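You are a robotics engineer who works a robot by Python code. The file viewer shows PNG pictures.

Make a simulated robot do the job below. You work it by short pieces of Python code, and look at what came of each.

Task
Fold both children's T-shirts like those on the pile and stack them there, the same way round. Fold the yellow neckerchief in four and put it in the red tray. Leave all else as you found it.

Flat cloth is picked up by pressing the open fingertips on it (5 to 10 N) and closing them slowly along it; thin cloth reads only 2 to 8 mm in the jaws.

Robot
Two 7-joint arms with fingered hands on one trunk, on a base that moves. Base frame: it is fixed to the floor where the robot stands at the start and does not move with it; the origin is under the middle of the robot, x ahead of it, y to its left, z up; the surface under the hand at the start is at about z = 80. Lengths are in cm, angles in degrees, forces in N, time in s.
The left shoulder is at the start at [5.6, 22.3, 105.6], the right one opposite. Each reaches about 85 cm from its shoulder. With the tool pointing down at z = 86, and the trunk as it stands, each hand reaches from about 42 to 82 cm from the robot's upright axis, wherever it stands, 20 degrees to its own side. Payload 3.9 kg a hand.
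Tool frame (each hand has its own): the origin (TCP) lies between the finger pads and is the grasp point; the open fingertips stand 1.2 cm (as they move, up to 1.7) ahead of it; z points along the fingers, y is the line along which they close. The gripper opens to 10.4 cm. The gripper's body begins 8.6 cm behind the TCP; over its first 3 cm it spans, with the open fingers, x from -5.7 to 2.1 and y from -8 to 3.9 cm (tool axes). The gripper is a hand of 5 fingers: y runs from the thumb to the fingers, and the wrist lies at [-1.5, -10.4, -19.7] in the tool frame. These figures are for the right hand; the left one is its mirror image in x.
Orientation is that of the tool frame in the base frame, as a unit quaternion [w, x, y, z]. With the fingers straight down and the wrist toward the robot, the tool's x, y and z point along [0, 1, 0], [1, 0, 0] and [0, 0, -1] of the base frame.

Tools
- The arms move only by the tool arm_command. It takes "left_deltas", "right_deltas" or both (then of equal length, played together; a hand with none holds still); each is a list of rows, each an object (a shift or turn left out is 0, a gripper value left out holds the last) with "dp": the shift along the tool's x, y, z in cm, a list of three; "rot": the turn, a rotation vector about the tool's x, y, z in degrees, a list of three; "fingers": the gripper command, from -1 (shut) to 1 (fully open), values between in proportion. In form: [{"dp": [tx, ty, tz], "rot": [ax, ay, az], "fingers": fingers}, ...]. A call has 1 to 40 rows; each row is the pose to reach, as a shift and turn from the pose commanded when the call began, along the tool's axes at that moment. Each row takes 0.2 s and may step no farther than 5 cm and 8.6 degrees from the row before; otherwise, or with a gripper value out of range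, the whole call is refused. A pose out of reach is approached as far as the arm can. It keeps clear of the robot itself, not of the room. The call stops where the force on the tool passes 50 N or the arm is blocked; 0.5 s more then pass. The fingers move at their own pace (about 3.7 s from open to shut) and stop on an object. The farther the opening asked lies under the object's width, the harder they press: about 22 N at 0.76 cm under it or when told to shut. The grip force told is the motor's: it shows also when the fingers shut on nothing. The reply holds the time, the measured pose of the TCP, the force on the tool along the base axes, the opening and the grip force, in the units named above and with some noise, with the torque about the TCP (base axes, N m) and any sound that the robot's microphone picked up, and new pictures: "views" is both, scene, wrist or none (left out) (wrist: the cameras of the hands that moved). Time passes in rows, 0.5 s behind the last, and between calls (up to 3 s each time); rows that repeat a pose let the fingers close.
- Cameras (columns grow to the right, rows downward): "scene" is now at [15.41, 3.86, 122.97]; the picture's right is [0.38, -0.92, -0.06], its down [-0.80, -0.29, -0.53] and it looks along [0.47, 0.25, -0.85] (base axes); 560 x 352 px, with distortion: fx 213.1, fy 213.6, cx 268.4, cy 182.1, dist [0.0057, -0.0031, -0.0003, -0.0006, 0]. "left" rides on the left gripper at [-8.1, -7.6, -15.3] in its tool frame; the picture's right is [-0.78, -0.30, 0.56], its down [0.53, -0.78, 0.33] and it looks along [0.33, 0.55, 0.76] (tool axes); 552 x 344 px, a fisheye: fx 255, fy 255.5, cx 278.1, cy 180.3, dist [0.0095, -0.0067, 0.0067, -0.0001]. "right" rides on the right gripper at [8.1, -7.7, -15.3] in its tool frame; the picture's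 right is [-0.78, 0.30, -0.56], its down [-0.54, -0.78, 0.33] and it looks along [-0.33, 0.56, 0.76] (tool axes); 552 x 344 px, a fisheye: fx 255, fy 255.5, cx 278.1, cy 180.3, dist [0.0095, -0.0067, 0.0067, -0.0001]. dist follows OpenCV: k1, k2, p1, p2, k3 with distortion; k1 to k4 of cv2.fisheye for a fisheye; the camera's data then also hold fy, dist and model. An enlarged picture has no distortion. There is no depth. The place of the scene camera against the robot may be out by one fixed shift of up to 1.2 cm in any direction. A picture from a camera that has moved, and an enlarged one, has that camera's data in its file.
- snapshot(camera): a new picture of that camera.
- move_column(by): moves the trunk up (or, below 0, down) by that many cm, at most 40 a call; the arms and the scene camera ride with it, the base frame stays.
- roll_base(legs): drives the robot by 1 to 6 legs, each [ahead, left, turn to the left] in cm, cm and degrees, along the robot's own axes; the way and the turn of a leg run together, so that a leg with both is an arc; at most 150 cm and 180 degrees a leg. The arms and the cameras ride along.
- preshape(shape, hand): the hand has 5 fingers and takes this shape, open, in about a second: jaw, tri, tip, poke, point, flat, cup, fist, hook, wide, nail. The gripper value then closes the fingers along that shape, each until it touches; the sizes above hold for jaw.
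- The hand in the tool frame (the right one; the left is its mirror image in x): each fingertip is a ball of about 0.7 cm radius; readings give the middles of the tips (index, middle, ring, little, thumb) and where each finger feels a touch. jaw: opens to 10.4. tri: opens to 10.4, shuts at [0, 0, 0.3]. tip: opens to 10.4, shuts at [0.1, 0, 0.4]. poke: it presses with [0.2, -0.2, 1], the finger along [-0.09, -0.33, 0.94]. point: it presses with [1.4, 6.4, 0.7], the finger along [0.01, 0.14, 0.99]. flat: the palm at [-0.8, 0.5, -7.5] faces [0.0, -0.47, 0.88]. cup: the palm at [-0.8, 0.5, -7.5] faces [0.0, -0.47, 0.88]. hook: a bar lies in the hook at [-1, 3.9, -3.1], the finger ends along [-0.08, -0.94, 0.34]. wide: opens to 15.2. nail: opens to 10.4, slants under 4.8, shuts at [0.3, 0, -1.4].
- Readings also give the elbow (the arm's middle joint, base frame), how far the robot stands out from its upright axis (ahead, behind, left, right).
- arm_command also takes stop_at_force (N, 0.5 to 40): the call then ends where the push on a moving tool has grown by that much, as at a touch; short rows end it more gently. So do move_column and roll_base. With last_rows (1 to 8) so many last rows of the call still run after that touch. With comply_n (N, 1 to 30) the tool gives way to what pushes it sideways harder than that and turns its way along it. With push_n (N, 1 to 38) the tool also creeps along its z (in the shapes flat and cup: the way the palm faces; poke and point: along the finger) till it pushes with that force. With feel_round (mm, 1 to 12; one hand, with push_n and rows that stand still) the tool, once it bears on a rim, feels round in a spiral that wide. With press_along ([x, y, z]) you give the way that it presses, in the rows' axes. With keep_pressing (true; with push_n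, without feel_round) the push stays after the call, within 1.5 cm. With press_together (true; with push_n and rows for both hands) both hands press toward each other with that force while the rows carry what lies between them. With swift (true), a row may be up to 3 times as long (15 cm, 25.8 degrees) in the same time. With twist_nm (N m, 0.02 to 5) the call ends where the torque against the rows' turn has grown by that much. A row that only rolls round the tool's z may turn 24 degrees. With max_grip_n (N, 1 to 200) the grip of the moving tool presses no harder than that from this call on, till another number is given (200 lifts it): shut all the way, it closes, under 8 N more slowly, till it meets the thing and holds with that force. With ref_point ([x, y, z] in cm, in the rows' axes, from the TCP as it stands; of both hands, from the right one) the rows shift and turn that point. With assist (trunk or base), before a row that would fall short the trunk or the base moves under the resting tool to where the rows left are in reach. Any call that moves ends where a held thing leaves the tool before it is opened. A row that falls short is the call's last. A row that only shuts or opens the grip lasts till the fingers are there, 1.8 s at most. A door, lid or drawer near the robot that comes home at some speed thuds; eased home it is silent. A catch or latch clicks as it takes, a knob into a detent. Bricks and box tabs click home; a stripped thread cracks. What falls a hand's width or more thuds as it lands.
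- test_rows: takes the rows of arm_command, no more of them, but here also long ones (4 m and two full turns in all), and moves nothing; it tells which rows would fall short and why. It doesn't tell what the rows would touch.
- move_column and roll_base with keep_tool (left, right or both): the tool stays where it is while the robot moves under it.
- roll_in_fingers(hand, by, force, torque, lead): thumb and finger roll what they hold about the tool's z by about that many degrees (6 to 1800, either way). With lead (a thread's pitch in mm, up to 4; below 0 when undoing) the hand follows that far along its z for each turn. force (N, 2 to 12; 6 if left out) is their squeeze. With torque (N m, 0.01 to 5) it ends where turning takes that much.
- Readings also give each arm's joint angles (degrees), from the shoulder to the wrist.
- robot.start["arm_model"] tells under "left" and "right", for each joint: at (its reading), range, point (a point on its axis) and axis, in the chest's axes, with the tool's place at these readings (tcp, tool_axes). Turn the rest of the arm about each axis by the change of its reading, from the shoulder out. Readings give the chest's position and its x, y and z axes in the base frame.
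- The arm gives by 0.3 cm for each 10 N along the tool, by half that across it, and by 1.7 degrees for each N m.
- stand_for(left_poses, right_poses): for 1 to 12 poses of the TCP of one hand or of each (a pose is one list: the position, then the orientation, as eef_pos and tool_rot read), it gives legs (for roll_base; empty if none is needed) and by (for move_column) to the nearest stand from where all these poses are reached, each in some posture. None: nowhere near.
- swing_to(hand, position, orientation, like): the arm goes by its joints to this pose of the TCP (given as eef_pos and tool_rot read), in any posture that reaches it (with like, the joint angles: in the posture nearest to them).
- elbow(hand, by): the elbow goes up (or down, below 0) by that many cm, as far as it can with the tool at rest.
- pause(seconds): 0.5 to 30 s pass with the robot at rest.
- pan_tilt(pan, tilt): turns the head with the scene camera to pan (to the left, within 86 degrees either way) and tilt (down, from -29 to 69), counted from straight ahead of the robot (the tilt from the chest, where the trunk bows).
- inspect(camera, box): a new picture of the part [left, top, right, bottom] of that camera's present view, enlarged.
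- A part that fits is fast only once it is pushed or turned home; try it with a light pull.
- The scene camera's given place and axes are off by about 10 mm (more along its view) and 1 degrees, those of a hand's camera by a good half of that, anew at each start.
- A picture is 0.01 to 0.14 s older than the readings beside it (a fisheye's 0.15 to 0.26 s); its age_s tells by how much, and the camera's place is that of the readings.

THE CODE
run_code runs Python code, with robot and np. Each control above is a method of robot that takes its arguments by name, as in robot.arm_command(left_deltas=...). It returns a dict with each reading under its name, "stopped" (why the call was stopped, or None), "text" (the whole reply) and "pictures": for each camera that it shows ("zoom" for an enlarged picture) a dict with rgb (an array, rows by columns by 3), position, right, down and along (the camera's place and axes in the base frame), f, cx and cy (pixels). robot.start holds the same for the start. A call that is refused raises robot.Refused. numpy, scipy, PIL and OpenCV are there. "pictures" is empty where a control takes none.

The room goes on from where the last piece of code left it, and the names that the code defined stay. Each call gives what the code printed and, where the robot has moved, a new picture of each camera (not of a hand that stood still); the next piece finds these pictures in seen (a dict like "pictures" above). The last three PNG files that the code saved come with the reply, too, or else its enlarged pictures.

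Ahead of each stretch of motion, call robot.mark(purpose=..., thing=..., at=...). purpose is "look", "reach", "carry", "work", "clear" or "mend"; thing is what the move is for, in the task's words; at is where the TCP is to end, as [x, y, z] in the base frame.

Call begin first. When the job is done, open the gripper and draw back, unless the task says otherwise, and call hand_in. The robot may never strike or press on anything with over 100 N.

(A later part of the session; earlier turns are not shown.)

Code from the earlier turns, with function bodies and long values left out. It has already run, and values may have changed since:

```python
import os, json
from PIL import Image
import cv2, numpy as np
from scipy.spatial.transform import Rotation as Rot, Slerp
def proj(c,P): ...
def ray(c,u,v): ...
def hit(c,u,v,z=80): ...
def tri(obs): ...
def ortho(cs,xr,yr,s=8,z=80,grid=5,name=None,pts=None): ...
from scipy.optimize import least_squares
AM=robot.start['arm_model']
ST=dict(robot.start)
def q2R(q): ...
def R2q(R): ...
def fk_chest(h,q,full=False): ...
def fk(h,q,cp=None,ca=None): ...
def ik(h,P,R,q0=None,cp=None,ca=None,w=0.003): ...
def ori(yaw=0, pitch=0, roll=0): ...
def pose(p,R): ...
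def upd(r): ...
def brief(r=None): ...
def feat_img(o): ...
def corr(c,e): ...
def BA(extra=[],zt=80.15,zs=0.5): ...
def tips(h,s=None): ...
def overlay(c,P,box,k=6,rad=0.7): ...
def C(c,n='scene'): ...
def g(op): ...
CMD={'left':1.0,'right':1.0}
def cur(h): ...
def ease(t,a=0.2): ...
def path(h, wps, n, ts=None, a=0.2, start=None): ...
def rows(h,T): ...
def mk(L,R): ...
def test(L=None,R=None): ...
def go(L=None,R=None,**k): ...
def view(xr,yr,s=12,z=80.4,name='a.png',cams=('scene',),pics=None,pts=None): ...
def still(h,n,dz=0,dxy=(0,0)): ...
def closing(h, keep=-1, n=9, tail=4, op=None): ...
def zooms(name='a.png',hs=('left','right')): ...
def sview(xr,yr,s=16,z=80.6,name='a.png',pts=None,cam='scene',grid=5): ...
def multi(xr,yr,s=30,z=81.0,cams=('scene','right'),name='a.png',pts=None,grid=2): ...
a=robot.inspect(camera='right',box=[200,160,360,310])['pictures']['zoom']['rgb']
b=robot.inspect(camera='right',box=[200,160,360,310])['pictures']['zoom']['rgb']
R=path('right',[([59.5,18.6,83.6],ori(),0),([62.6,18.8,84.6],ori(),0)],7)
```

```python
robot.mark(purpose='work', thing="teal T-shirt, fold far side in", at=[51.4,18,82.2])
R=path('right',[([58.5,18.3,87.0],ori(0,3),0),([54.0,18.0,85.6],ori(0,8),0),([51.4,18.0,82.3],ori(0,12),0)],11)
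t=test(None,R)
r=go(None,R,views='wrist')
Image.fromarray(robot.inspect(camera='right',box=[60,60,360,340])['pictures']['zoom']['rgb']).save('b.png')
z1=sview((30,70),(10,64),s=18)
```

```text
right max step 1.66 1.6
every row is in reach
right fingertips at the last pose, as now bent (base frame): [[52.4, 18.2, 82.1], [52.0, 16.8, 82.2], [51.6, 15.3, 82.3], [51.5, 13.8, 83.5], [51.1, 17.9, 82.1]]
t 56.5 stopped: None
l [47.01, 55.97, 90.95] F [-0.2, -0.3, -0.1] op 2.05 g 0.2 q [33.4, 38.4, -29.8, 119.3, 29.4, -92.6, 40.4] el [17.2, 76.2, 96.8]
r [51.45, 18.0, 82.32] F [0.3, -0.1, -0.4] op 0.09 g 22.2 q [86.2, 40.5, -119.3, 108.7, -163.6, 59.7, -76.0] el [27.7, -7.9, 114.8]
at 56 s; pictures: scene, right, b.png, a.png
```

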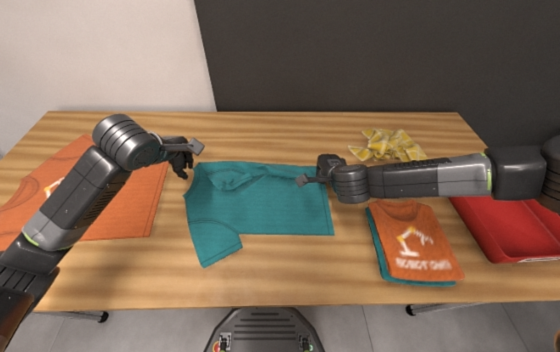

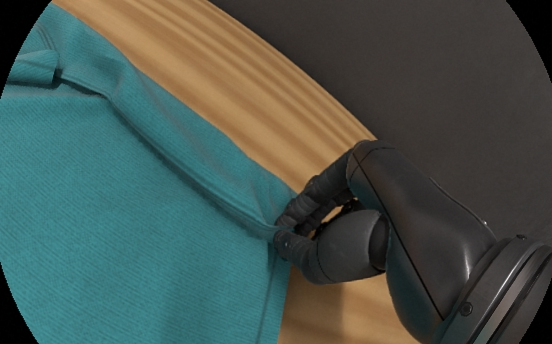

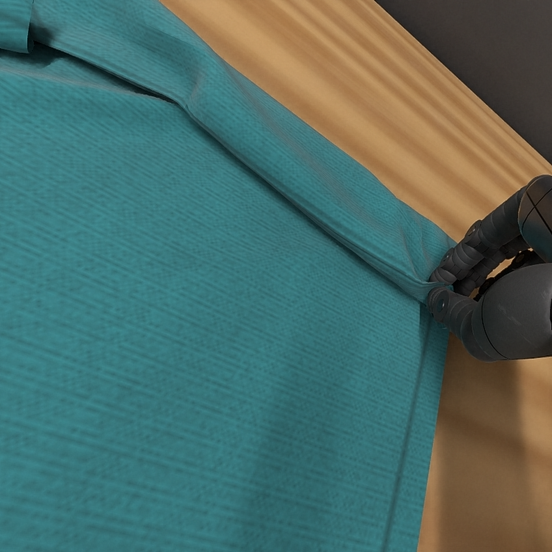

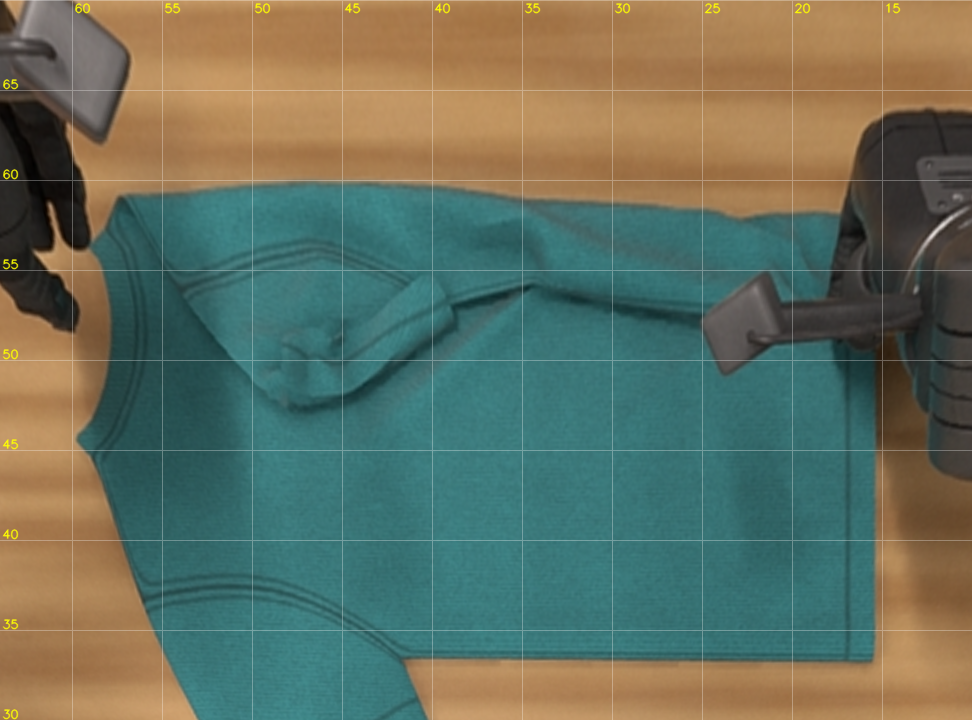

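```python
robot.mark(purpose='clear', thing="teal T-shirt", at=[48,17,88])
R=path('right',[([50.6,17.9,82.5],ori(0,10),2.2),([49.5,17.5,85],ori(0,5),2.2),([48,17,88],ori(0,0),2.0)],10,ts=[2,3,4],a=0.1)
r=go(None,R,views='wrist')
z1=sview((30,70),(10,64),s=18)
zz=multi((44,58),(36,54),s=32,z=81.5,cams=('scene','left'),name='b.png')
Image.fromarray(robot.inspect(camera='left',box=[350,110,460,220])['pictures']['zoom']['rgb']).save('c.png')
```

```text
t 58.9 stopped: None
l [47.01, 55.96, 90.95] F [-0.3, -0.4, 0.0] op 2.05 g 0.1 q [33.6, 38.4, -29.7, 119.4, 29.5, -92.8, 40.4] el [17.3, 76.2, 96.7]
r [48.05, 17.01, 87.99] F [0.1, -0.2, -0.3] op 2.12 g 0.0 q [99.7, 44.4, -119.8, 115.1, -136.7, 59.2, -89.8] el [26.5, -9.7, 120.5]
at 59 s; pictures: scene, right, a.png, b.png, c.png
```

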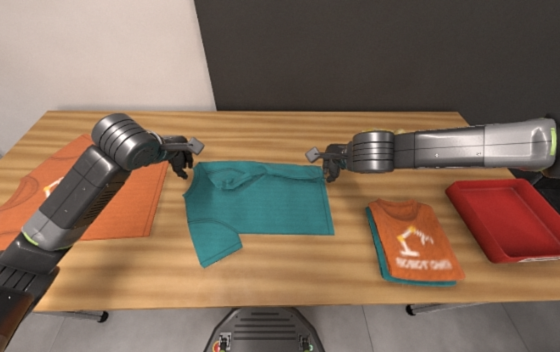

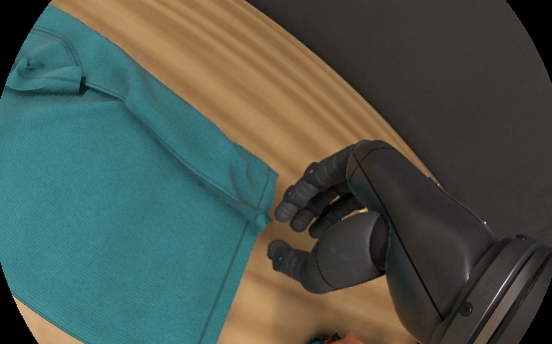

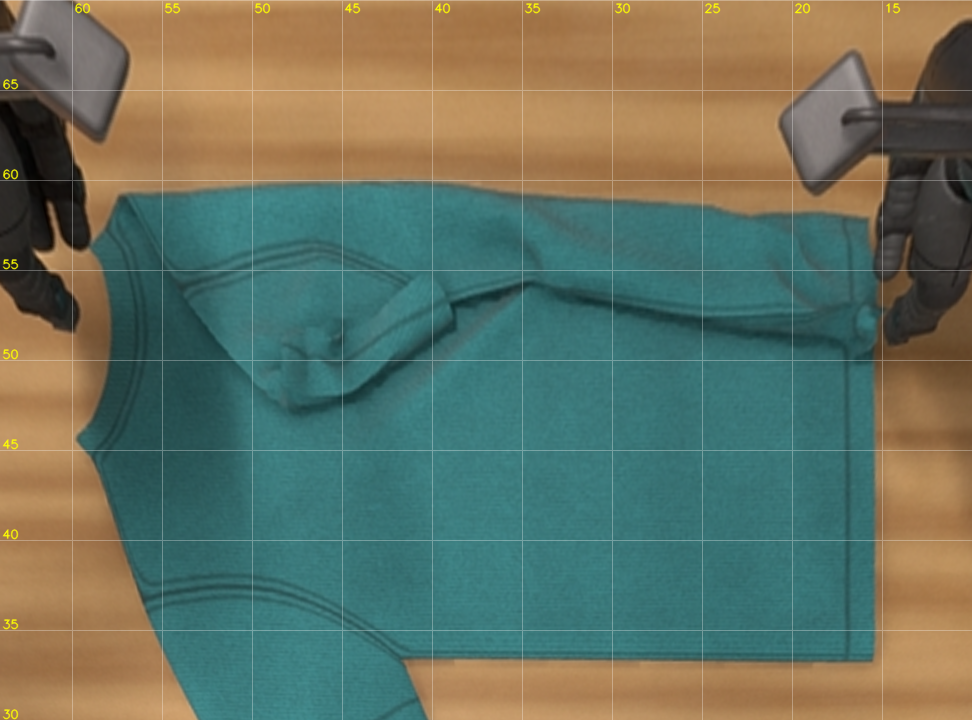

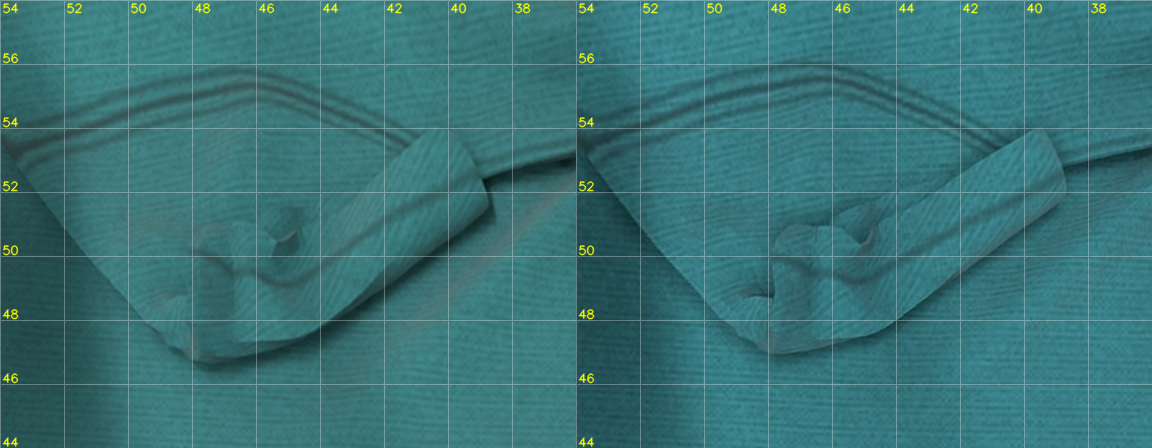

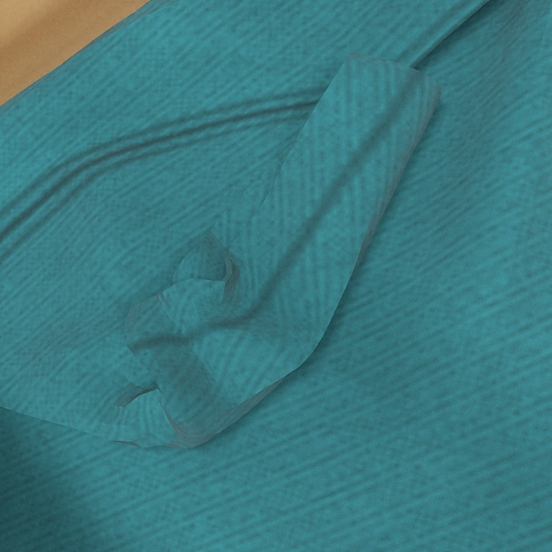

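```python
OP=2.4
gl=np.array([26.2+(OP/2+.7),48.7]); gr=np.array([34.3+(OP/2+.7),17.9])
robot.mark(purpose='reach', thing="teal T-shirt, near sleeve and hem corner", at=[*gl,81.4])
r=upd(robot.roll_base(legs=[[-12,0,0]])); brief()
L=path('left',[([30,50.5,86],ori(),OP),([*gl,82.6],ori(),OP)],8)
R=path('right',[([*gr,82.6],ori(),OP)],8)
t=test(L,R)
if 'every row' in t:
    r=go(L,R,views='both')
    view((20,45),(10,60),s=12,z=80.3,cams=('left','right'),pics=r['pictures'],pts=list(tips('left'))+list(tips('right')))
```

```text
t 60.9 stopped: None
l [35.17, 55.98, 90.92] F [-0.3, -0.2, -0.2] op 2.05 g 0.1 q [33.6, 38.4, -29.7, 119.4, 29.5, -92.8, 40.4] el [5.4, 76.3, 96.8]
r [36.2, 17.02, 87.97] F [0.0, -0.2, -0.3] op 1.89 g 0.1 q [99.7, 44.4, -119.8, 115.1, -136.7, 59.2, -89.7] el [14.6, -9.6, 120.5]
left max step 2.11 0.1
right max step 0.85 0.0
every row is in reach
left fingertips at the last pose, as now bent (base frame): [[29.8, 48.1, 82.2], [29.8, 49.8, 82.2], [29.9, 51.4, 82.6], [30.1, 53.0, 83.8], [26.3, 48.7, 82.3]]
right fingertips at the last pose, as now bent (base frame): [[37.9, 18.5, 82.2], [37.9, 16.8, 82.2], [37.9, 15.2, 82.6], [38.0, 13.6, 83.8], [34.4, 17.9, 82.3]]
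t 62.8 stopped: None
l [28.06, 48.65, 82.66] F [-0.1, -0.5, 0.0] op 2.48 g 0.0 q [21.2, 32.6, -41.5, 125.9, 10.5, -90.8, 50.5] el [0.9, 73.2, 92.0]
r [36.09, 17.91, 82.61] F [0.0, -0.2, 0.0] op 2.3 g 0.1 q [91.8, 41.1, -120.4, 110.8, -144.6, 57.7, -85.0] el [15.9, -8.2, 117.1]
at 63 s; pictures: scene, right, left, a.png
```

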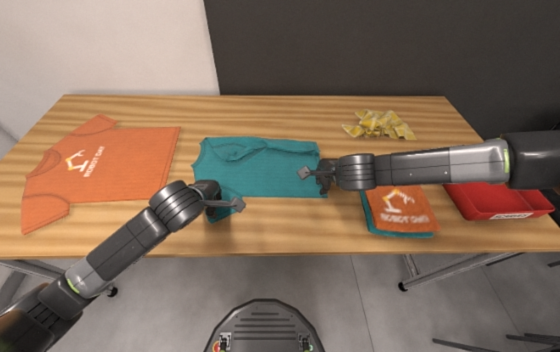

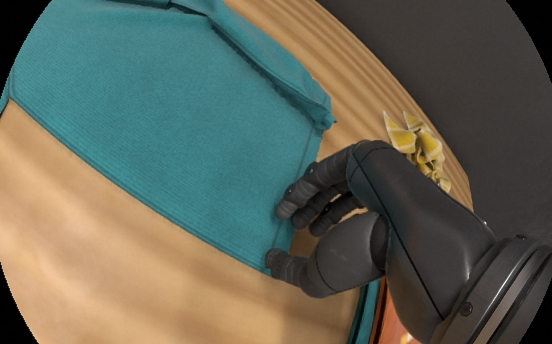

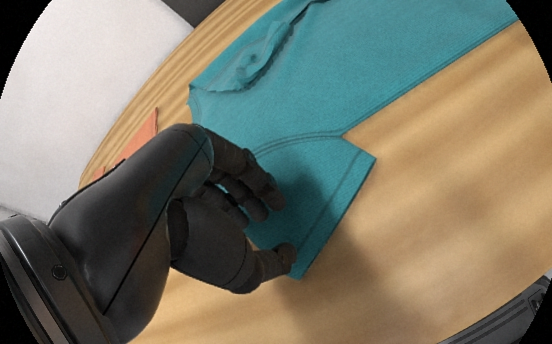

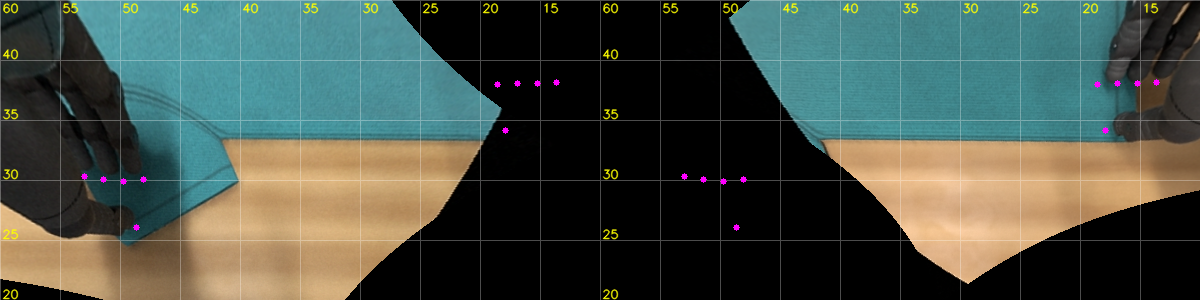

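```python
def presspinch(h,dz=-1.0,keep=0,n0=6,n=6,tail=4,dxy=(0,0)):
    p,R=cur(h); op=(CMD[h]+1)*5.2; y=R.apply([0,1,0]); y[2]=0; y/=np.linalg.norm(y); T=[]; d=np.array([dxy[0],dxy[1],dz])
    for i in range(n0): T.append((p+d*min(1,(i+1)/2),R,CMD[h]))
    for i in range(1,n+tail+1):
        t=min(1,i/n); T.append((p+d+keep*y*(op-0.4)/2*t,R,g(op*(1-t))))
    return T
robot.mark(purpose='work', thing="teal T-shirt, pinch near side", at=[29.3,48.7,81.3])
r=go(presspinch('left',keep=1.2),presspinch('right',keep=1.2),push_n=7,views='wrist'); print(tips('left'),tips('right'))
zooms('b.png')
z1=sview((20,64),(10,64),s=16,pts=list(tips('left'))+list(tips('right')))
```

```text
t 66.5 stopped: None
l [29.22, 48.57, 81.33] F [-0.4, 0.1, 7.2] op 0.39 g 22.5 q [21.0, 32.0, -41.6, 122.3, 9.8, -87.1, 49.8] el [0.9, 72.9, 91.8]
r [37.37, 17.85, 81.26] F [-0.3, -1.1, 7.1] op 0.48 g 22.1 q [89.6, 39.8, -120.1, 106.9, -146.1, 55.6, -85.0] el [16.3, -7.6, 116.2]
[[30.2  48.06 80.9 ]
 [29.75 49.67 81.11]
 [29.67 51.31 81.32]
 [29.81 52.71 82.49]
 [28.82 48.51 81.26]] [[38.21 18.63 80.82]
 [38.04 16.72 80.97]
 [37.87 15.13 81.14]
 [37.91 13.64 82.49]
 [37.13 17.94 81.23]]
at 67 s; pictures: scene, right, left, b.png, a.png
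```

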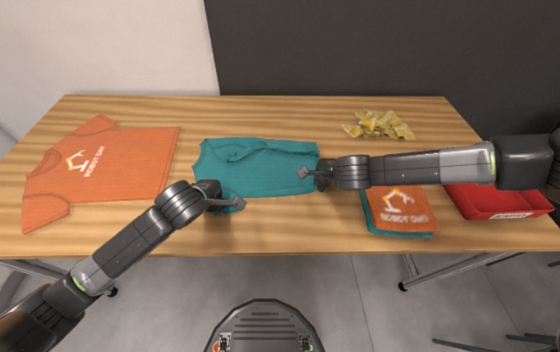

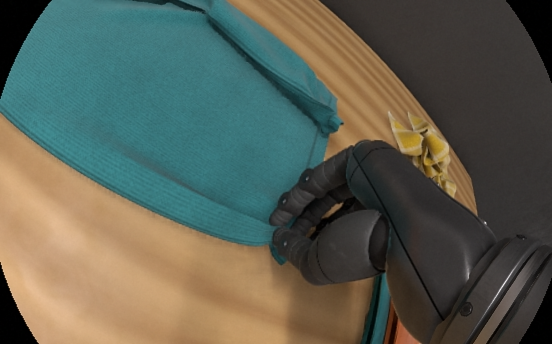

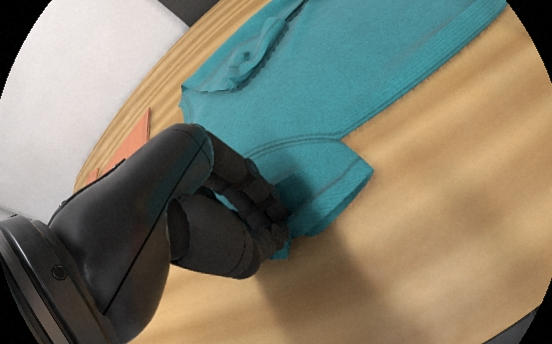

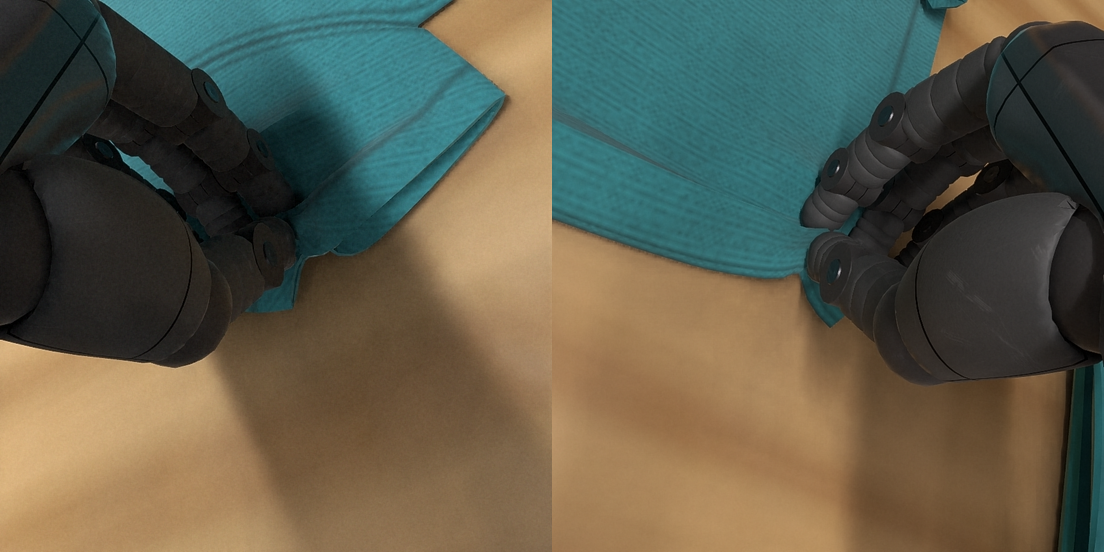

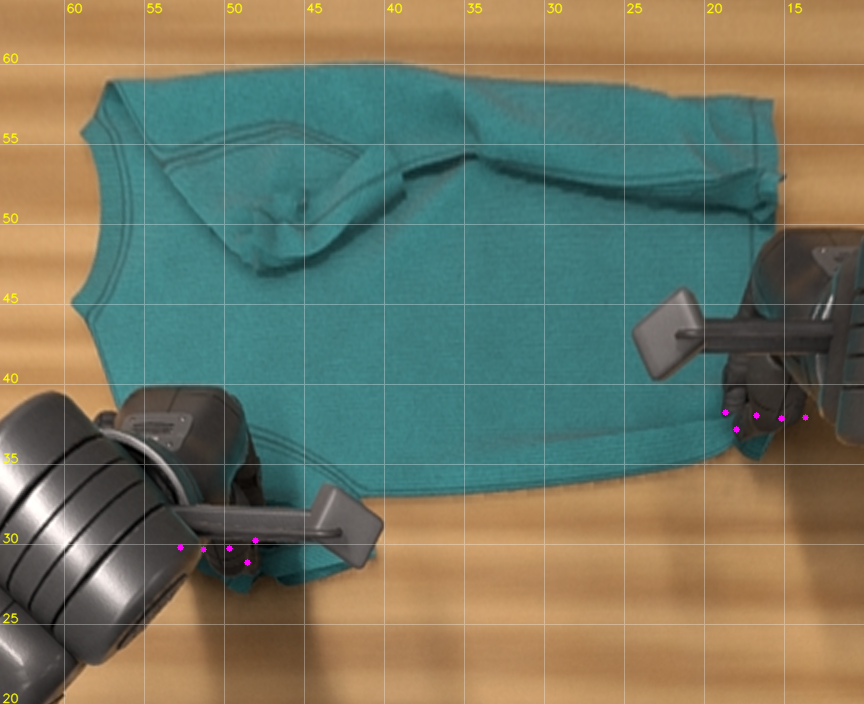

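```python
robot.mark(purpose='work', thing="teal T-shirt, fold near side in", at=[53.2,48.6,83.5])
def arc(c,r,a0,a1,n,y0,y1,z0,z1,hs=1.0,p0=0,p1=0,yaw=0,axis='x'):
    W=[]
    for i in range(1,n+1):
        t=i/n; a=np.radians(a0+(a1-a0)*t); u=c+r*np.cos(a); v=y0+(y1-y0)*t; z=z0+(z1-z0)*t+hs*r*np.sin(a)
        W.append(([u,v,z] if axis=='x' else [v,u,z],ori(yaw,p0+(p1-p0)*t),0))
    return W
L=path('left',arc(41.2,12.0,180,0,6,48.6,48.9,81.3,83.3,0.80,0,-20),17,ts=np.arange(1,7))
R=path('right',arc(41.2,3.8,180,0,6,17.8,17.6,81.3,82.3,0.9,0,-10),17,ts=np.arange(1,7))
t=test(L,R)
if 'every row' in t:
    r=go(L,R,views='both')
    zooms('b.png')
    z1=sview((30,64),(10,64),s=18,pts=list(tips('left'))+list(tips('right')))
```

```text
left max step 2.85 1.6
right max step 0.92 0.9
every row is in reach
left fingertips at the last pose, as now bent (base frame): [[54.1, 48.4, 82.1], [53.7, 50.1, 82.5], [53.6, 51.7, 82.7], [54.2, 53.2, 83.8], [52.8, 48.9, 82.9]]
right fingertips at the last pose, as now bent (base frame): [[45.8, 18.4, 81.2], [45.6, 16.5, 81.4], [45.4, 15.0, 81.6], [45.8, 13.4, 82.9], [44.7, 17.8, 81.8]]
t 71.2 stopped: None
l [53.22, 49.01, 82.83] F [-0.6, -0.3, 0.2] op 0.23 g 21.6 q [66.7, 3.8, -36.7, 33.5, 29.2, -75.8, 16.6] el [20.5, 57.7, 105.7]
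r [44.95, 17.7, 81.83] F [0.2, 0.3, 1.1] op 0.46 g 21.8 q [91.9, 30.4, -118.0, 81.9, -114.0, 48.1, -113.3] el [19.2, -3.0, 117.2]
at 71 s; pictures: scene, right, left, b.png, a.png
```

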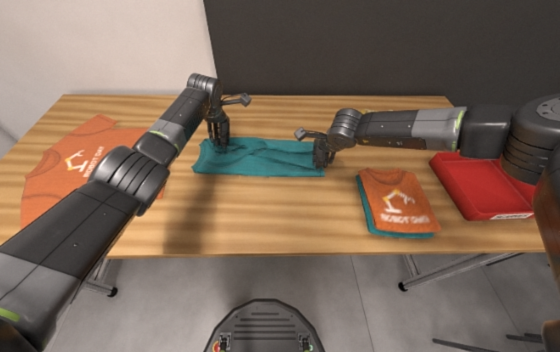

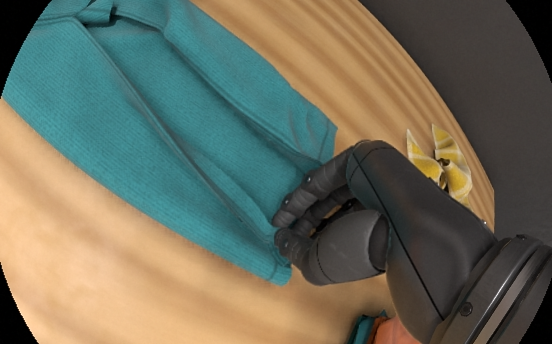

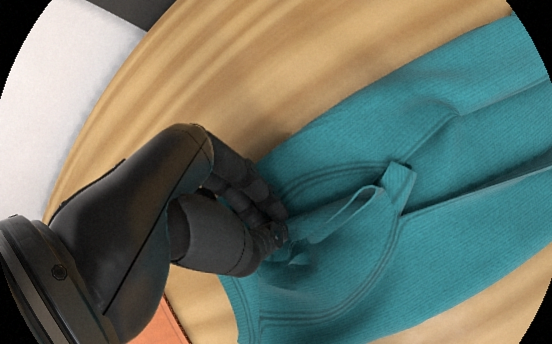

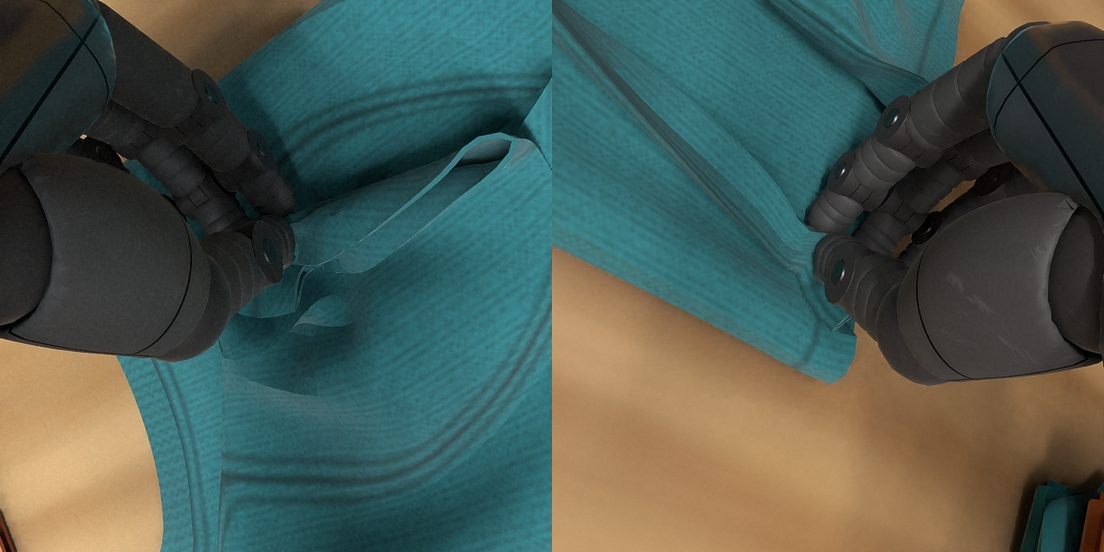

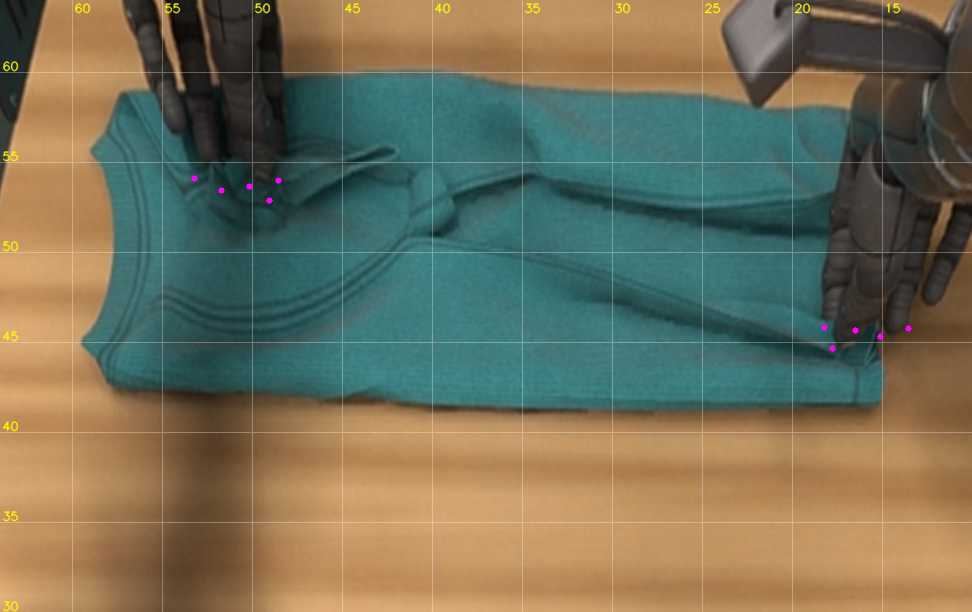

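```python
robot.mark(purpose='clear', thing="teal T-shirt", at=[57,49,88])
L=path('left',[([54.3,49,83.1],ori(0,-8),1.8),([56.5,49,83.2],ori(0,0),1.8),([57.5,50,88.5],ori(0,0),2.2)],14,ts=[5,8,12],a=0.1)
R=path('right',[([46.0,17.6,82.1],ori(0,2),1.6),([49.0,17.4,82.3],ori(0,8),1.6),([49.5,16.5,88],ori(0,4),2.2)],14,ts=[5,8.5,12],a=0.1)
t=test(L,R)
if 'every row' in t:
    r=go(L,R,views='both')
    z1=sview((30,64),(10,64),s=18)
    z2=sview((38,62),(12,36),s=28,cam='right',name='b.png',grid=2,z=81)
```

```text
left max step 1.75 2.5
right max step 2.06 2.3
every row is in reach
left fingertips at the last pose, as now bent (base frame): [[58.5, 49.5, 88.1], [58.0, 51.1, 88.3], [57.8, 52.7, 88.5], [58.1, 54.2, 89.7], [57.2, 50.0, 88.4]]
right fingertips at the last pose, as now bent (base frame): [[50.6, 17.0, 87.6], [50.3, 15.3, 87.7], [50.0, 13.8, 87.9], [50.1, 12.2, 89.2], [49.3, 16.5, 87.9]]
t 74.4 stopped: None
l [57.49, 49.94, 88.49] F [-0.4, -0.3, -0.1] op 2.14 g 0.0 q [61.8, 11.4, -38.0, 54.8, 24.2, -68.9, 23.7] el [18.9, 61.9, 103.3]
r [49.51, 16.41, 87.95] F [0.2, -0.1, -0.3] op 2.12 g 0.1 q [96.8, 34.1, -118.0, 86.3, -128.3, 45.3, -103.5] el [18.2, -4.8, 119.6]
at 74 s; pictures: scene, right, left, a.png, b.png
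```

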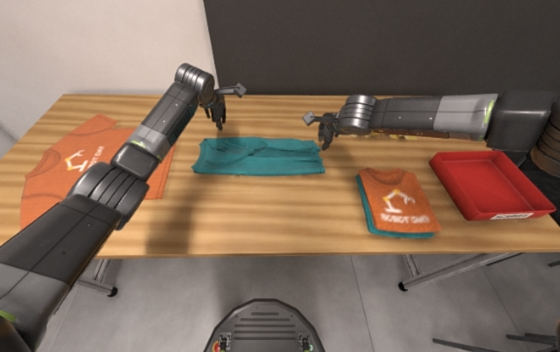

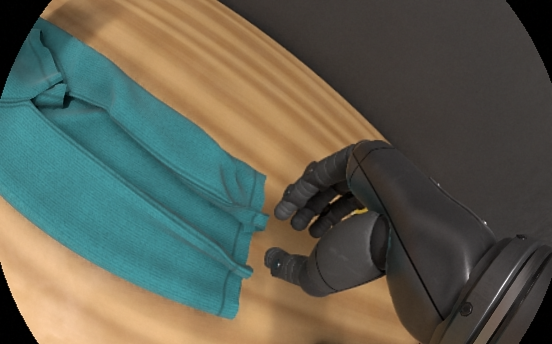

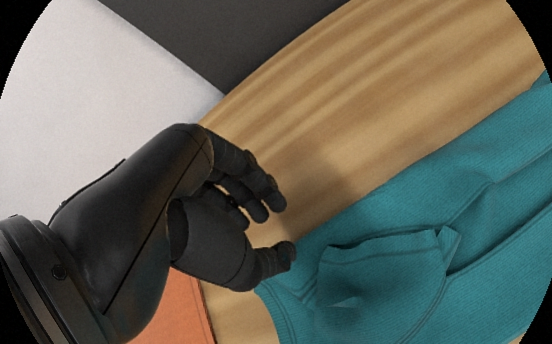

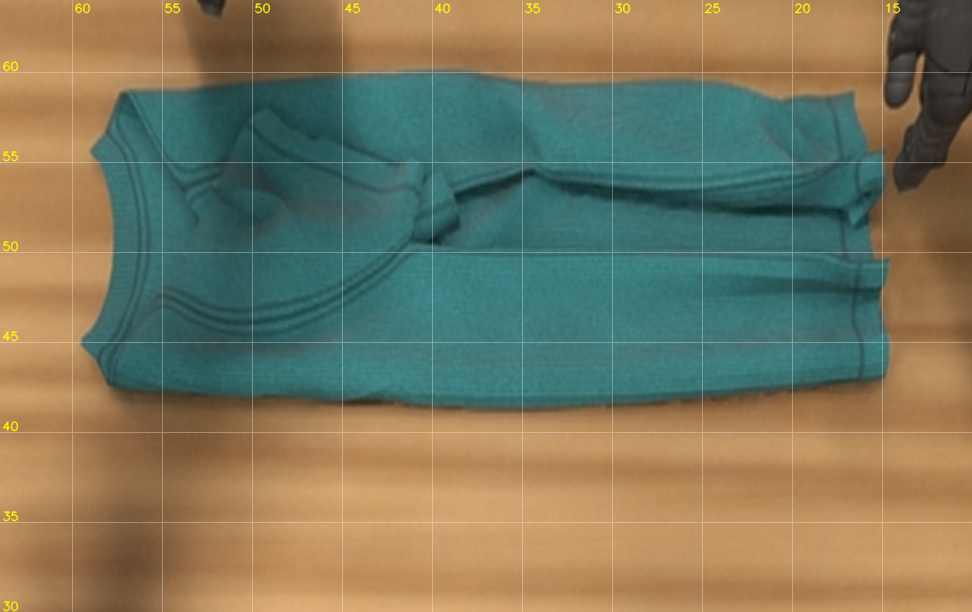

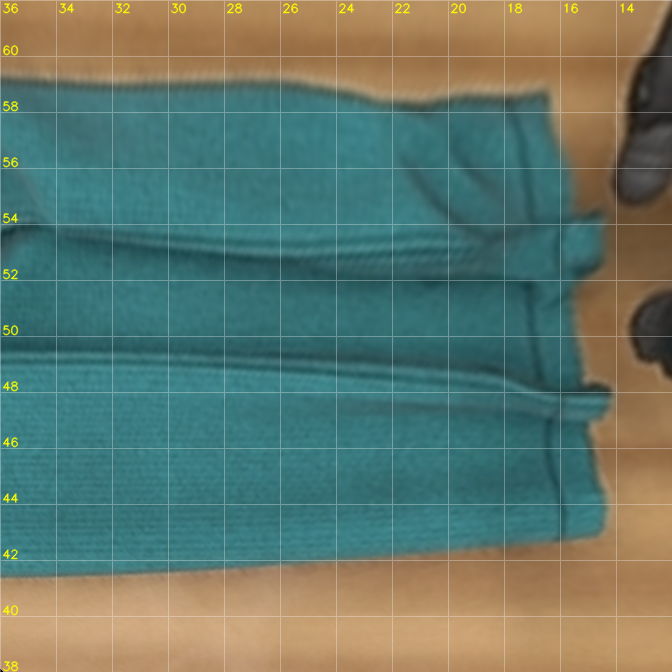

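```python
def chest_at(bx,by,hd,dz=0):
    b=np.array(ST['robot x, y, heading']); Rb=Rot.from_euler('z',b[2],degrees=True); Rn=Rot.from_euler('z',hd,degrees=True)
    rel=Rb.inv().apply(np.array(ST['chest position'])-[b[0],b[1],0])
    cp=Rn.apply(rel)+[bx,by,dz]; ca=(Rn*Rb.inv()).apply(np.array(ST['chest axes']))
    return cp,ca
def ikm(h,P,R,q0,cp,ca,w=0.02):
    rg=np.array(AM[h]['range']); mid=rg.mean(1); hw=(rg[:,1]-rg[:,0])/2
    def f(q):
        p,A,_=fk(h,q,cp,ca); return np.r_[p-P,30*Rot.from_matrix(A@R.as_matrix().T).as_rotvec(),0.002*(q-q0),0.15*((q-mid)/hw)**3]
    s=least_squares(f,np.clip(q0,rg[:,0]+1,rg[:,1]-1),bounds=(rg[:,0],rg[:,1]))
    q=s.x; return q,float(np.linalg.norm(s.fun[:6])),float(np.minimum(q-rg[:,0],rg[:,1]-q).min()),fk(h,q,cp,ca)[2][3]
def chk(h,poses,base,q0=None):
    cp,ca=chest_at(*base); q=np.array(ST[h+'_joint angles'] if q0 is None else q0,float)
    for P,R in poses:
        q,e,m,el=ikm(h,np.array(P,float),R,q,cp,ca); print('  ',h[0],np.round(P,0),'err %.1f margin %.0f'%(e,m),np.round(q),'el',np.round(el))
    return q
for base in [(0,33,0),(0,26,0)]:
    print(base)
    ql=chk('left',[((56.3,18.3,81.6),ori(-90)),((56.5,37,97),ori(-90,10)),((56.5,55,84),ori(-90,20))],base)
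    qr=chk('right',[((44.8,17,81.6),ori(90)),((44.8,37,97),ori(90,0)),((44.8,54.5,84),ori(90,0))],base)
for base in [(0,58,-35),(0,52,-25)]:
    print(base)
    chk('left',[((57,38.5,82),ori(-115)),((57,47,104),ori(-115))],base,ql)
    chk('right',[((43.5,38.5,82),ori(-65)),((43.5,47,104),ori(-65))],base)
base=(-20,-3,0); print(base)
chk('left',[((44,3.3,108),ori(-25)),((22.5,3.3,86),ori(-25,20))],base)
chk('right',[((44,-10.3,108),ori(25)),((22.5,-10.3,86),ori(25,20))],base)
```

```text
(0, 33, 0)
   l [56. 18. 82.] err 0.4 margin 0 [ 71. -23. -26.   8.  54. -64. -75.] el [ 31.  42. 109.]
   l [56. 37. 97.] err 0.0 margin 25 [ 63.  12. -32.  62.  79. -90. -58.] el [ 31.  61. 104.]
   l [56. 55. 84.] err 0.0 margin 23 [ 57.  25. -27.  36.  93. -92. -96.] el [ 28.  68. 102.]
   r [45. 17. 82.] err 6.4 margin 0 [ 101.   34. -147.   92. -164.  -22. -127.] el [ 30.  -7. 121.]
   r [45. 37. 97.] err 0.0 margin 0 [ 128.    2. -147.   91. -164.  -30.  -87.] el [ 30.  10. 136.]
   r [45. 54. 84.] err 1.1 margin 0 [ 104.  -23. -147.   60. -164.  -24.  -79.] el [ 32.  24. 122.]
(0, 26, 0)
   l [56. 18. 82.] err 0.0 margin 16 [ 61.  -7. -41.  36.  64. -73. -66.] el [ 31.  43. 103.]
   l [56. 37. 97.] err 0.0 margin 25 [ 65.  22. -37.  63.  89. -90. -62.] el [ 30.  59. 105.]
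   l [56. 55. 84.] err 0.3 margin 6 [  69.   24.  -32.    8.   93.  -98. -113.] el [ 31.  60. 108.]
   r [45. 17. 82.] err 3.9 margin 0 [ 104.   24. -147.   93. -164.  -19. -118.] el [ 32.  -9. 123.]
   r [45. 37. 97.] err 0.0 margin 0 [ 127.   -9. -147.   83. -156.  -31.  -85.] el [ 29.  10. 135.]
   r [45. 54. 84.] err 5.5 margin 0 [ 100.  -23. -142.   58. -164.  -21.  -82.] el [ 32.  17. 121.]
(0, 58, -35)
   l [57. 38. 82.] err 0.0 margin 38 [ 56.  24. -42.  54.  80. -77. -68.] el [ 42.  70. 102.]
   l [ 57  47 104] err 0.0 margin 22 [ 73.  43. -46.  76.  98. -93. -50.] el [ 46.  78. 111.]
   r [44. 38. 82.] err 0.0 margin 13 [  85.  -10. -113.   75. -124.   87.  -56.] el [ 19.  26. 113.]
   r [ 44.  47. 104.] err 0.0 margin 4 [ 112.  -19. -100.   75.  -99.   99.  -59.] el [ 19.  32. 128.]
(0, 52, -25)
   l [57. 38. 82.] err 0.0 margin 35 [ 59.  18. -46.  49.  82. -80. -74.] el [ 40.  67. 102.]
   l [ 57  47 104] err 0.0 margin 20 [ 77.  37. -50.  70. 100. -95. -57.] el [ 43.  76. 112.]
   r [44. 38. 82.] err 0.0 margin 14 [  86.   -9. -114.   79. -120.   92.  -45.] el [ 24.  23. 114.]
   r [ 44.  47. 104.] err 0.0 margin 4 [ 114.  -19. -101.   76.  -93.  102.  -51.] el [ 23.  30. 129.]
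(-20, -3, 0)
   l [ 44.   3. 108.] err 0.0 margin 29 [ 79.  13. -44.  67.  48. -86.  13.] el [ 14.  25. 112.]
   l [22.  3. 86.] err 0.0 margin 17 [ 20.  33. -45. 127.   7. -63.  36.] el [-8. 36. 92.]
   r [ 44. -10. 108.] err 0.0 margin 15 [ 104.   22.  -94.   67.  -93.   61. -157.] el [ 13. -36. 125.]
   r [ 22. -10.  86.] err 1.7 margin 0 [   7.   18.  -24.  126. -164.   65. -172.] el [-13. -35.  87.]
at 74 s; pictures: none, as the robot has not moved
```

```python
qm=np.array([50,20,-40,70,70,-80,-60.])
for base in [(0,30,0),(-3,30,0)]:
    print(base)
    ql=chk('left',[((56.3,18.3,81.6),ori(-90)),((56.5,37,97),ori(-90,10)),((56.5,55,84),ori(-90,20))],base)
    qr=chk('right',[((44.8,17,95),ori(90)),((44.8,17,81.6),ori(90)),((44.8,37,97),ori(90,0)),((44.8,54.5,84),ori(90,0))],base,qm)
for base in [(0,58,-35),(0,52,-25)]:
    print(base)
    q=chk('right',[((43.5,42,92),ori(30)),((43.5,40,92),ori(-15)),((43.5,38.5,82),ori(-65)),((43.5,47,104),ori(-65))],base,qr)
base=(-20,-3,0); print(base)
chk('right',[((44,-10.3,108),ori(25)),((22.5,-10.3,86),ori(25,20))],base,q)
```

```text
(0, 30, 0)
   l [56. 18. 82.] err 0.0 margin 8 [ 65. -15. -37.  24.  61. -69. -69.] el [ 31.  42. 106.]
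   l [56. 37. 97.] err 0.0 margin 26 [ 64.  18. -36.  63.  85. -89. -59.] el [ 31.  61. 105.]
   l [56. 55. 84.] err 0.0 margin 21 [  61.   26.  -31.   28.   96.  -94. -101.] el [ 29.  65. 104.]
   r [45. 17. 95.] err 0.0 margin 29 [ 56.  37. -44.  98.  89. -86. -42.] el [ 25. -11. 103.]
   r [45. 17. 82.] err 0.0 margin 42 [ 46.  37. -52.  90.  84. -73. -54.] el [ 22. -11. 100.]
   r [45. 37. 97.] err 0.0 margin 36 [ 70.  13. -62.  88.  82. -77. -24.] el [ 32.   1. 107.]
   r [45. 54. 84.] err 0.0 margin 7 [ 67. -16. -75.  48.  77. -57. -35.] el [ 30.  18. 105.]
(-3, 30, 0)
   l [56. 18. 82.] err 1.7 margin 4 [ 72. -19. -24.   7.  54. -65. -79.] el [ 29.  40. 110.]
   l [56. 37. 97.] err 0.0 margin 22 [ 68.  11. -28.  50.  77. -93. -66.] el [ 30.  57. 106.]
   l [56. 55. 84.] err 1.3 margin 5 [  70.   19.  -22.    7.   82.  -94. -111.] el [ 29.  62. 108.]
   r [45. 17. 95.] err 0.0 margin 27 [ 59.  34. -45.  90.  89. -88. -46.] el [ 23. -10. 104.]
   r [45. 17. 82.] err 0.0 margin 41 [ 49.  34. -52.  82.  85. -74. -58.] el [ 21.  -9. 100.]
   r [45. 37. 97.] err 0.0 margin 34 [ 72.  11. -62.  80.  83. -77. -30.] el [ 30.   3. 108.]
   r [45. 54. 84.] err 0.0 margin 2 [ 69. -21. -73.  34.  82. -57. -45.] el [ 27.  21. 107.]
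(0, 58, -35)
   r [44. 42. 92.] err 0.0 margin 32 [ 67.   9. -71.  91.  59. -68.  10.] el [ 11.  18. 105.]
   r [44. 40. 92.] err 0.0 margin 29 [ 69.   6. -76.  97.  35. -86.  63.] el [ 13.  20. 106.]
   r [44. 38. 82.] err 0.0 margin 12 [  63.   -7.  -85.   75.   24. -103.  106.] el [ 15.  27. 102.]
   r [ 44.  47. 104.] err 0.0 margin 4 [ 101.  -19.  -88.   75.   66. -110.  118.] el [ 20.  31. 123.]
(0, 52, -25)
   r [44. 42. 92.] err 0.0 margin 35 [ 63.  12. -67. 100.  49. -74.  22.] el [ 16.  14. 103.]
   r [44. 40. 92.] err 0.0 margin 20 [ 67.   8. -76. 103.  31. -95.  72.] el [ 18.  16. 105.]
   r [44. 38. 82.] err 0.0 margin 5 [  63.   -5.  -86.   79.   27. -110.  117.] el [ 20.  23. 102.]
   r [ 44.  47. 104.] err 0.0 margin 2 [ 103.  -18.  -91.   76.   73. -113.  127.] el [ 25.  29. 124.]
(-20, -3, 0)
   r [ 44. -10. 108.] err 0.0 margin 44 [ 97.  21. -79.  67.  76. -68.  22.] el [ 13. -36. 121.]
   r [ 22. -10.  86.] err 0.0 margin 17 [ 45.  45. -75. 127.   4. -60.  63.] el [ -1. -48. 101.]
at 74 s; pictures: none, as the robot has not moved
```

```python
robot.mark(purpose='reach', thing="teal T-shirt, hem corners", at=[44.8,17,82])
r=go(None,path('right',[([45,14,98],ori(15),2.6)],5))
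r=upd(robot.roll_base(legs=[[13,-4.5,0]])); brief(); print(ST['robot x, y, heading'])
try:
    r=upd(robot.swing_to(hand='right',position=[44.8,16,95],orientation=R2q(ori(90)),like=[56,37,-44,98,89,-86,-42])); brief()
except robot.Refused as e: print('refused',e)
z1=sview((30,64),(10,64),s=18)
```

```text
t 75.9 stopped: None
l [57.5, 49.94, 88.52] F [-0.2, -0.2, -0.3] op 2.14 g 0.0 q [61.9, 11.4, -38.0, 54.8, 24.3, -69.0, 23.6] el [19.0, 61.9, 103.2]
r [45.07, 14.01, 98.01] F [0.1, -0.1, -0.3] op 2.55 g 0.0 q [112.1, 44.9, -119.0, 96.4, -103.5, 44.4, -134.8] el [13.4, -9.8, 125.6]
t 78.0 stopped: None
l [70.38, 45.21, 88.57] F [0.0, 0.2, 0.0] op 2.16 g 0.0 q [61.7, 11.5, -38.0, 55.2, 24.2, -68.9, 23.8] el [31.9, 57.4, 103.1]
r [57.78, 9.37, 98.02] F [0.1, -0.1, -0.2] op 2.55 g 0.0 q [112.1, 45.0, -119.1, 96.7, -103.8, 44.5, -134.4] el [26.2, -14.5, 125.6]
[0.59, 30.23, -0.2]
t 82.8 stopped: None
l [70.43, 45.25, 88.49] F [0.0, -0.1, 0.0] op 2.16 g 0.2 q [61.7, 11.5, -37.9, 55.0, 24.2, -68.8, 23.8] el [31.9, 57.3, 103.2]
r [44.76, 15.96, 95.05] F [0.1, -0.1, -0.2] op 2.55 g 0.1 q [54.2, 39.4, -41.9, 101.0, 89.8, -87.2, -41.5] el [24.5, -12.3, 103.2]
at 83 s; pictures: scene, right, left, a.png
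```

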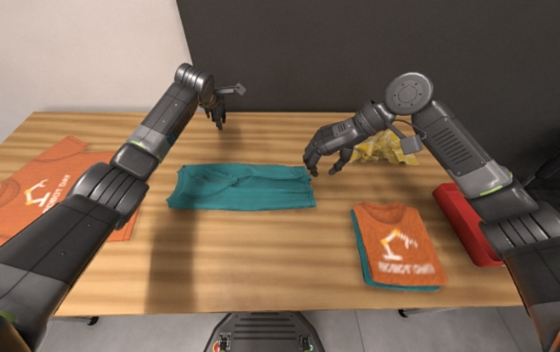

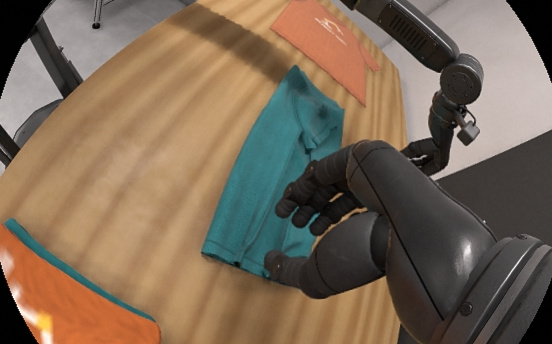

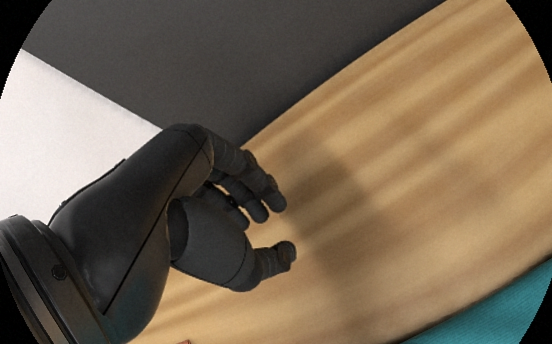

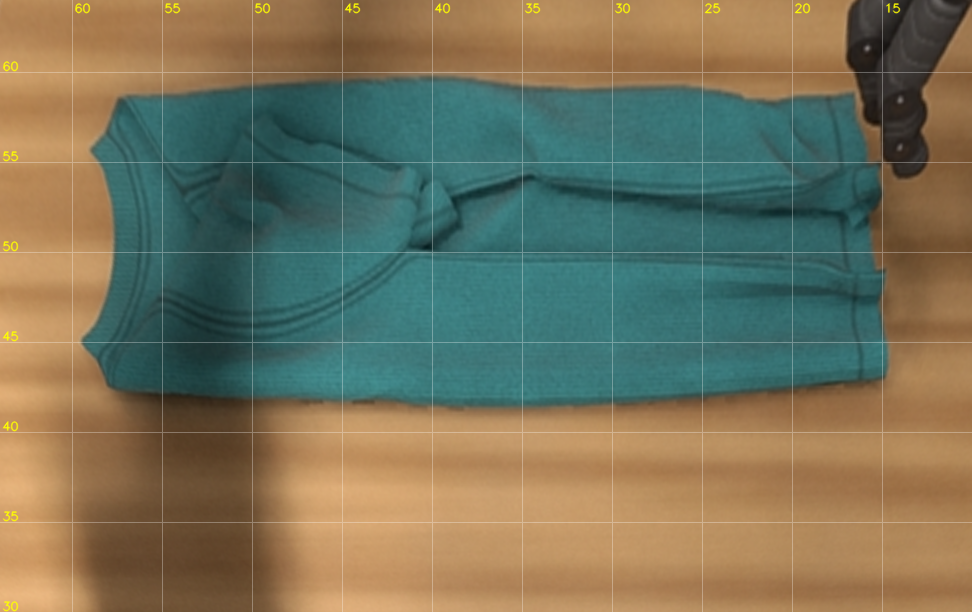

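```python
OP=2.6
L=path('left',[([62,30,89],ori(-50),OP),([56.8,20,86],ori(-88),OP),([56.4,19.1,83.0],ori(-90),OP)],17,ts=[5,9.5,11])
R=path('right',[([44.7,17.7,83.0],ori(90),OP)],17)
t=test(L,R)
if 'every row' in t:
    r=go(L,R,views='both')
    view((38,64),(8,32),s=22,z=80.8,cams=('left','right'),pics=r['pictures'],pts=list(tips('left'))+list(tips('right')))
```

```text
left max step 2.94 8.0
right max step 0.9 0.0
every row is in reach
left fingertips at the last pose, as now bent (base frame): [[55.9, 17.2, 82.7], [57.6, 17.2, 82.7], [59.3, 17.2, 83.1], [60.8, 17.0, 84.3], [56.5, 20.8, 82.8]]
right fingertips at the last pose, as now bent (base frame): [[44.2, 19.7, 82.5], [45.9, 19.7, 82.5], [47.6, 19.7, 82.9], [49.0, 19.9, 84.2], [44.8, 15.6, 82.7]]
t 86.7 stopped: None
l [56.39, 19.03, 83.04] F [0.0, 0.0, 0.2] op 2.58 g 0.0 q [67.3, -5.6, -61.8, 37.8, 82.8, -65.7, -59.2] el [33.0, 47.1, 105.4]
r [44.71, 17.69, 82.91] F [-0.1, -0.1, -0.2] op 2.55 g 0.0 q [43.4, 36.1, -46.8, 94.6, 81.2, -76.2, -51.0] el [22.0, -10.7, 98.6]
at 87 s; pictures: scene, right, left, a.png
```

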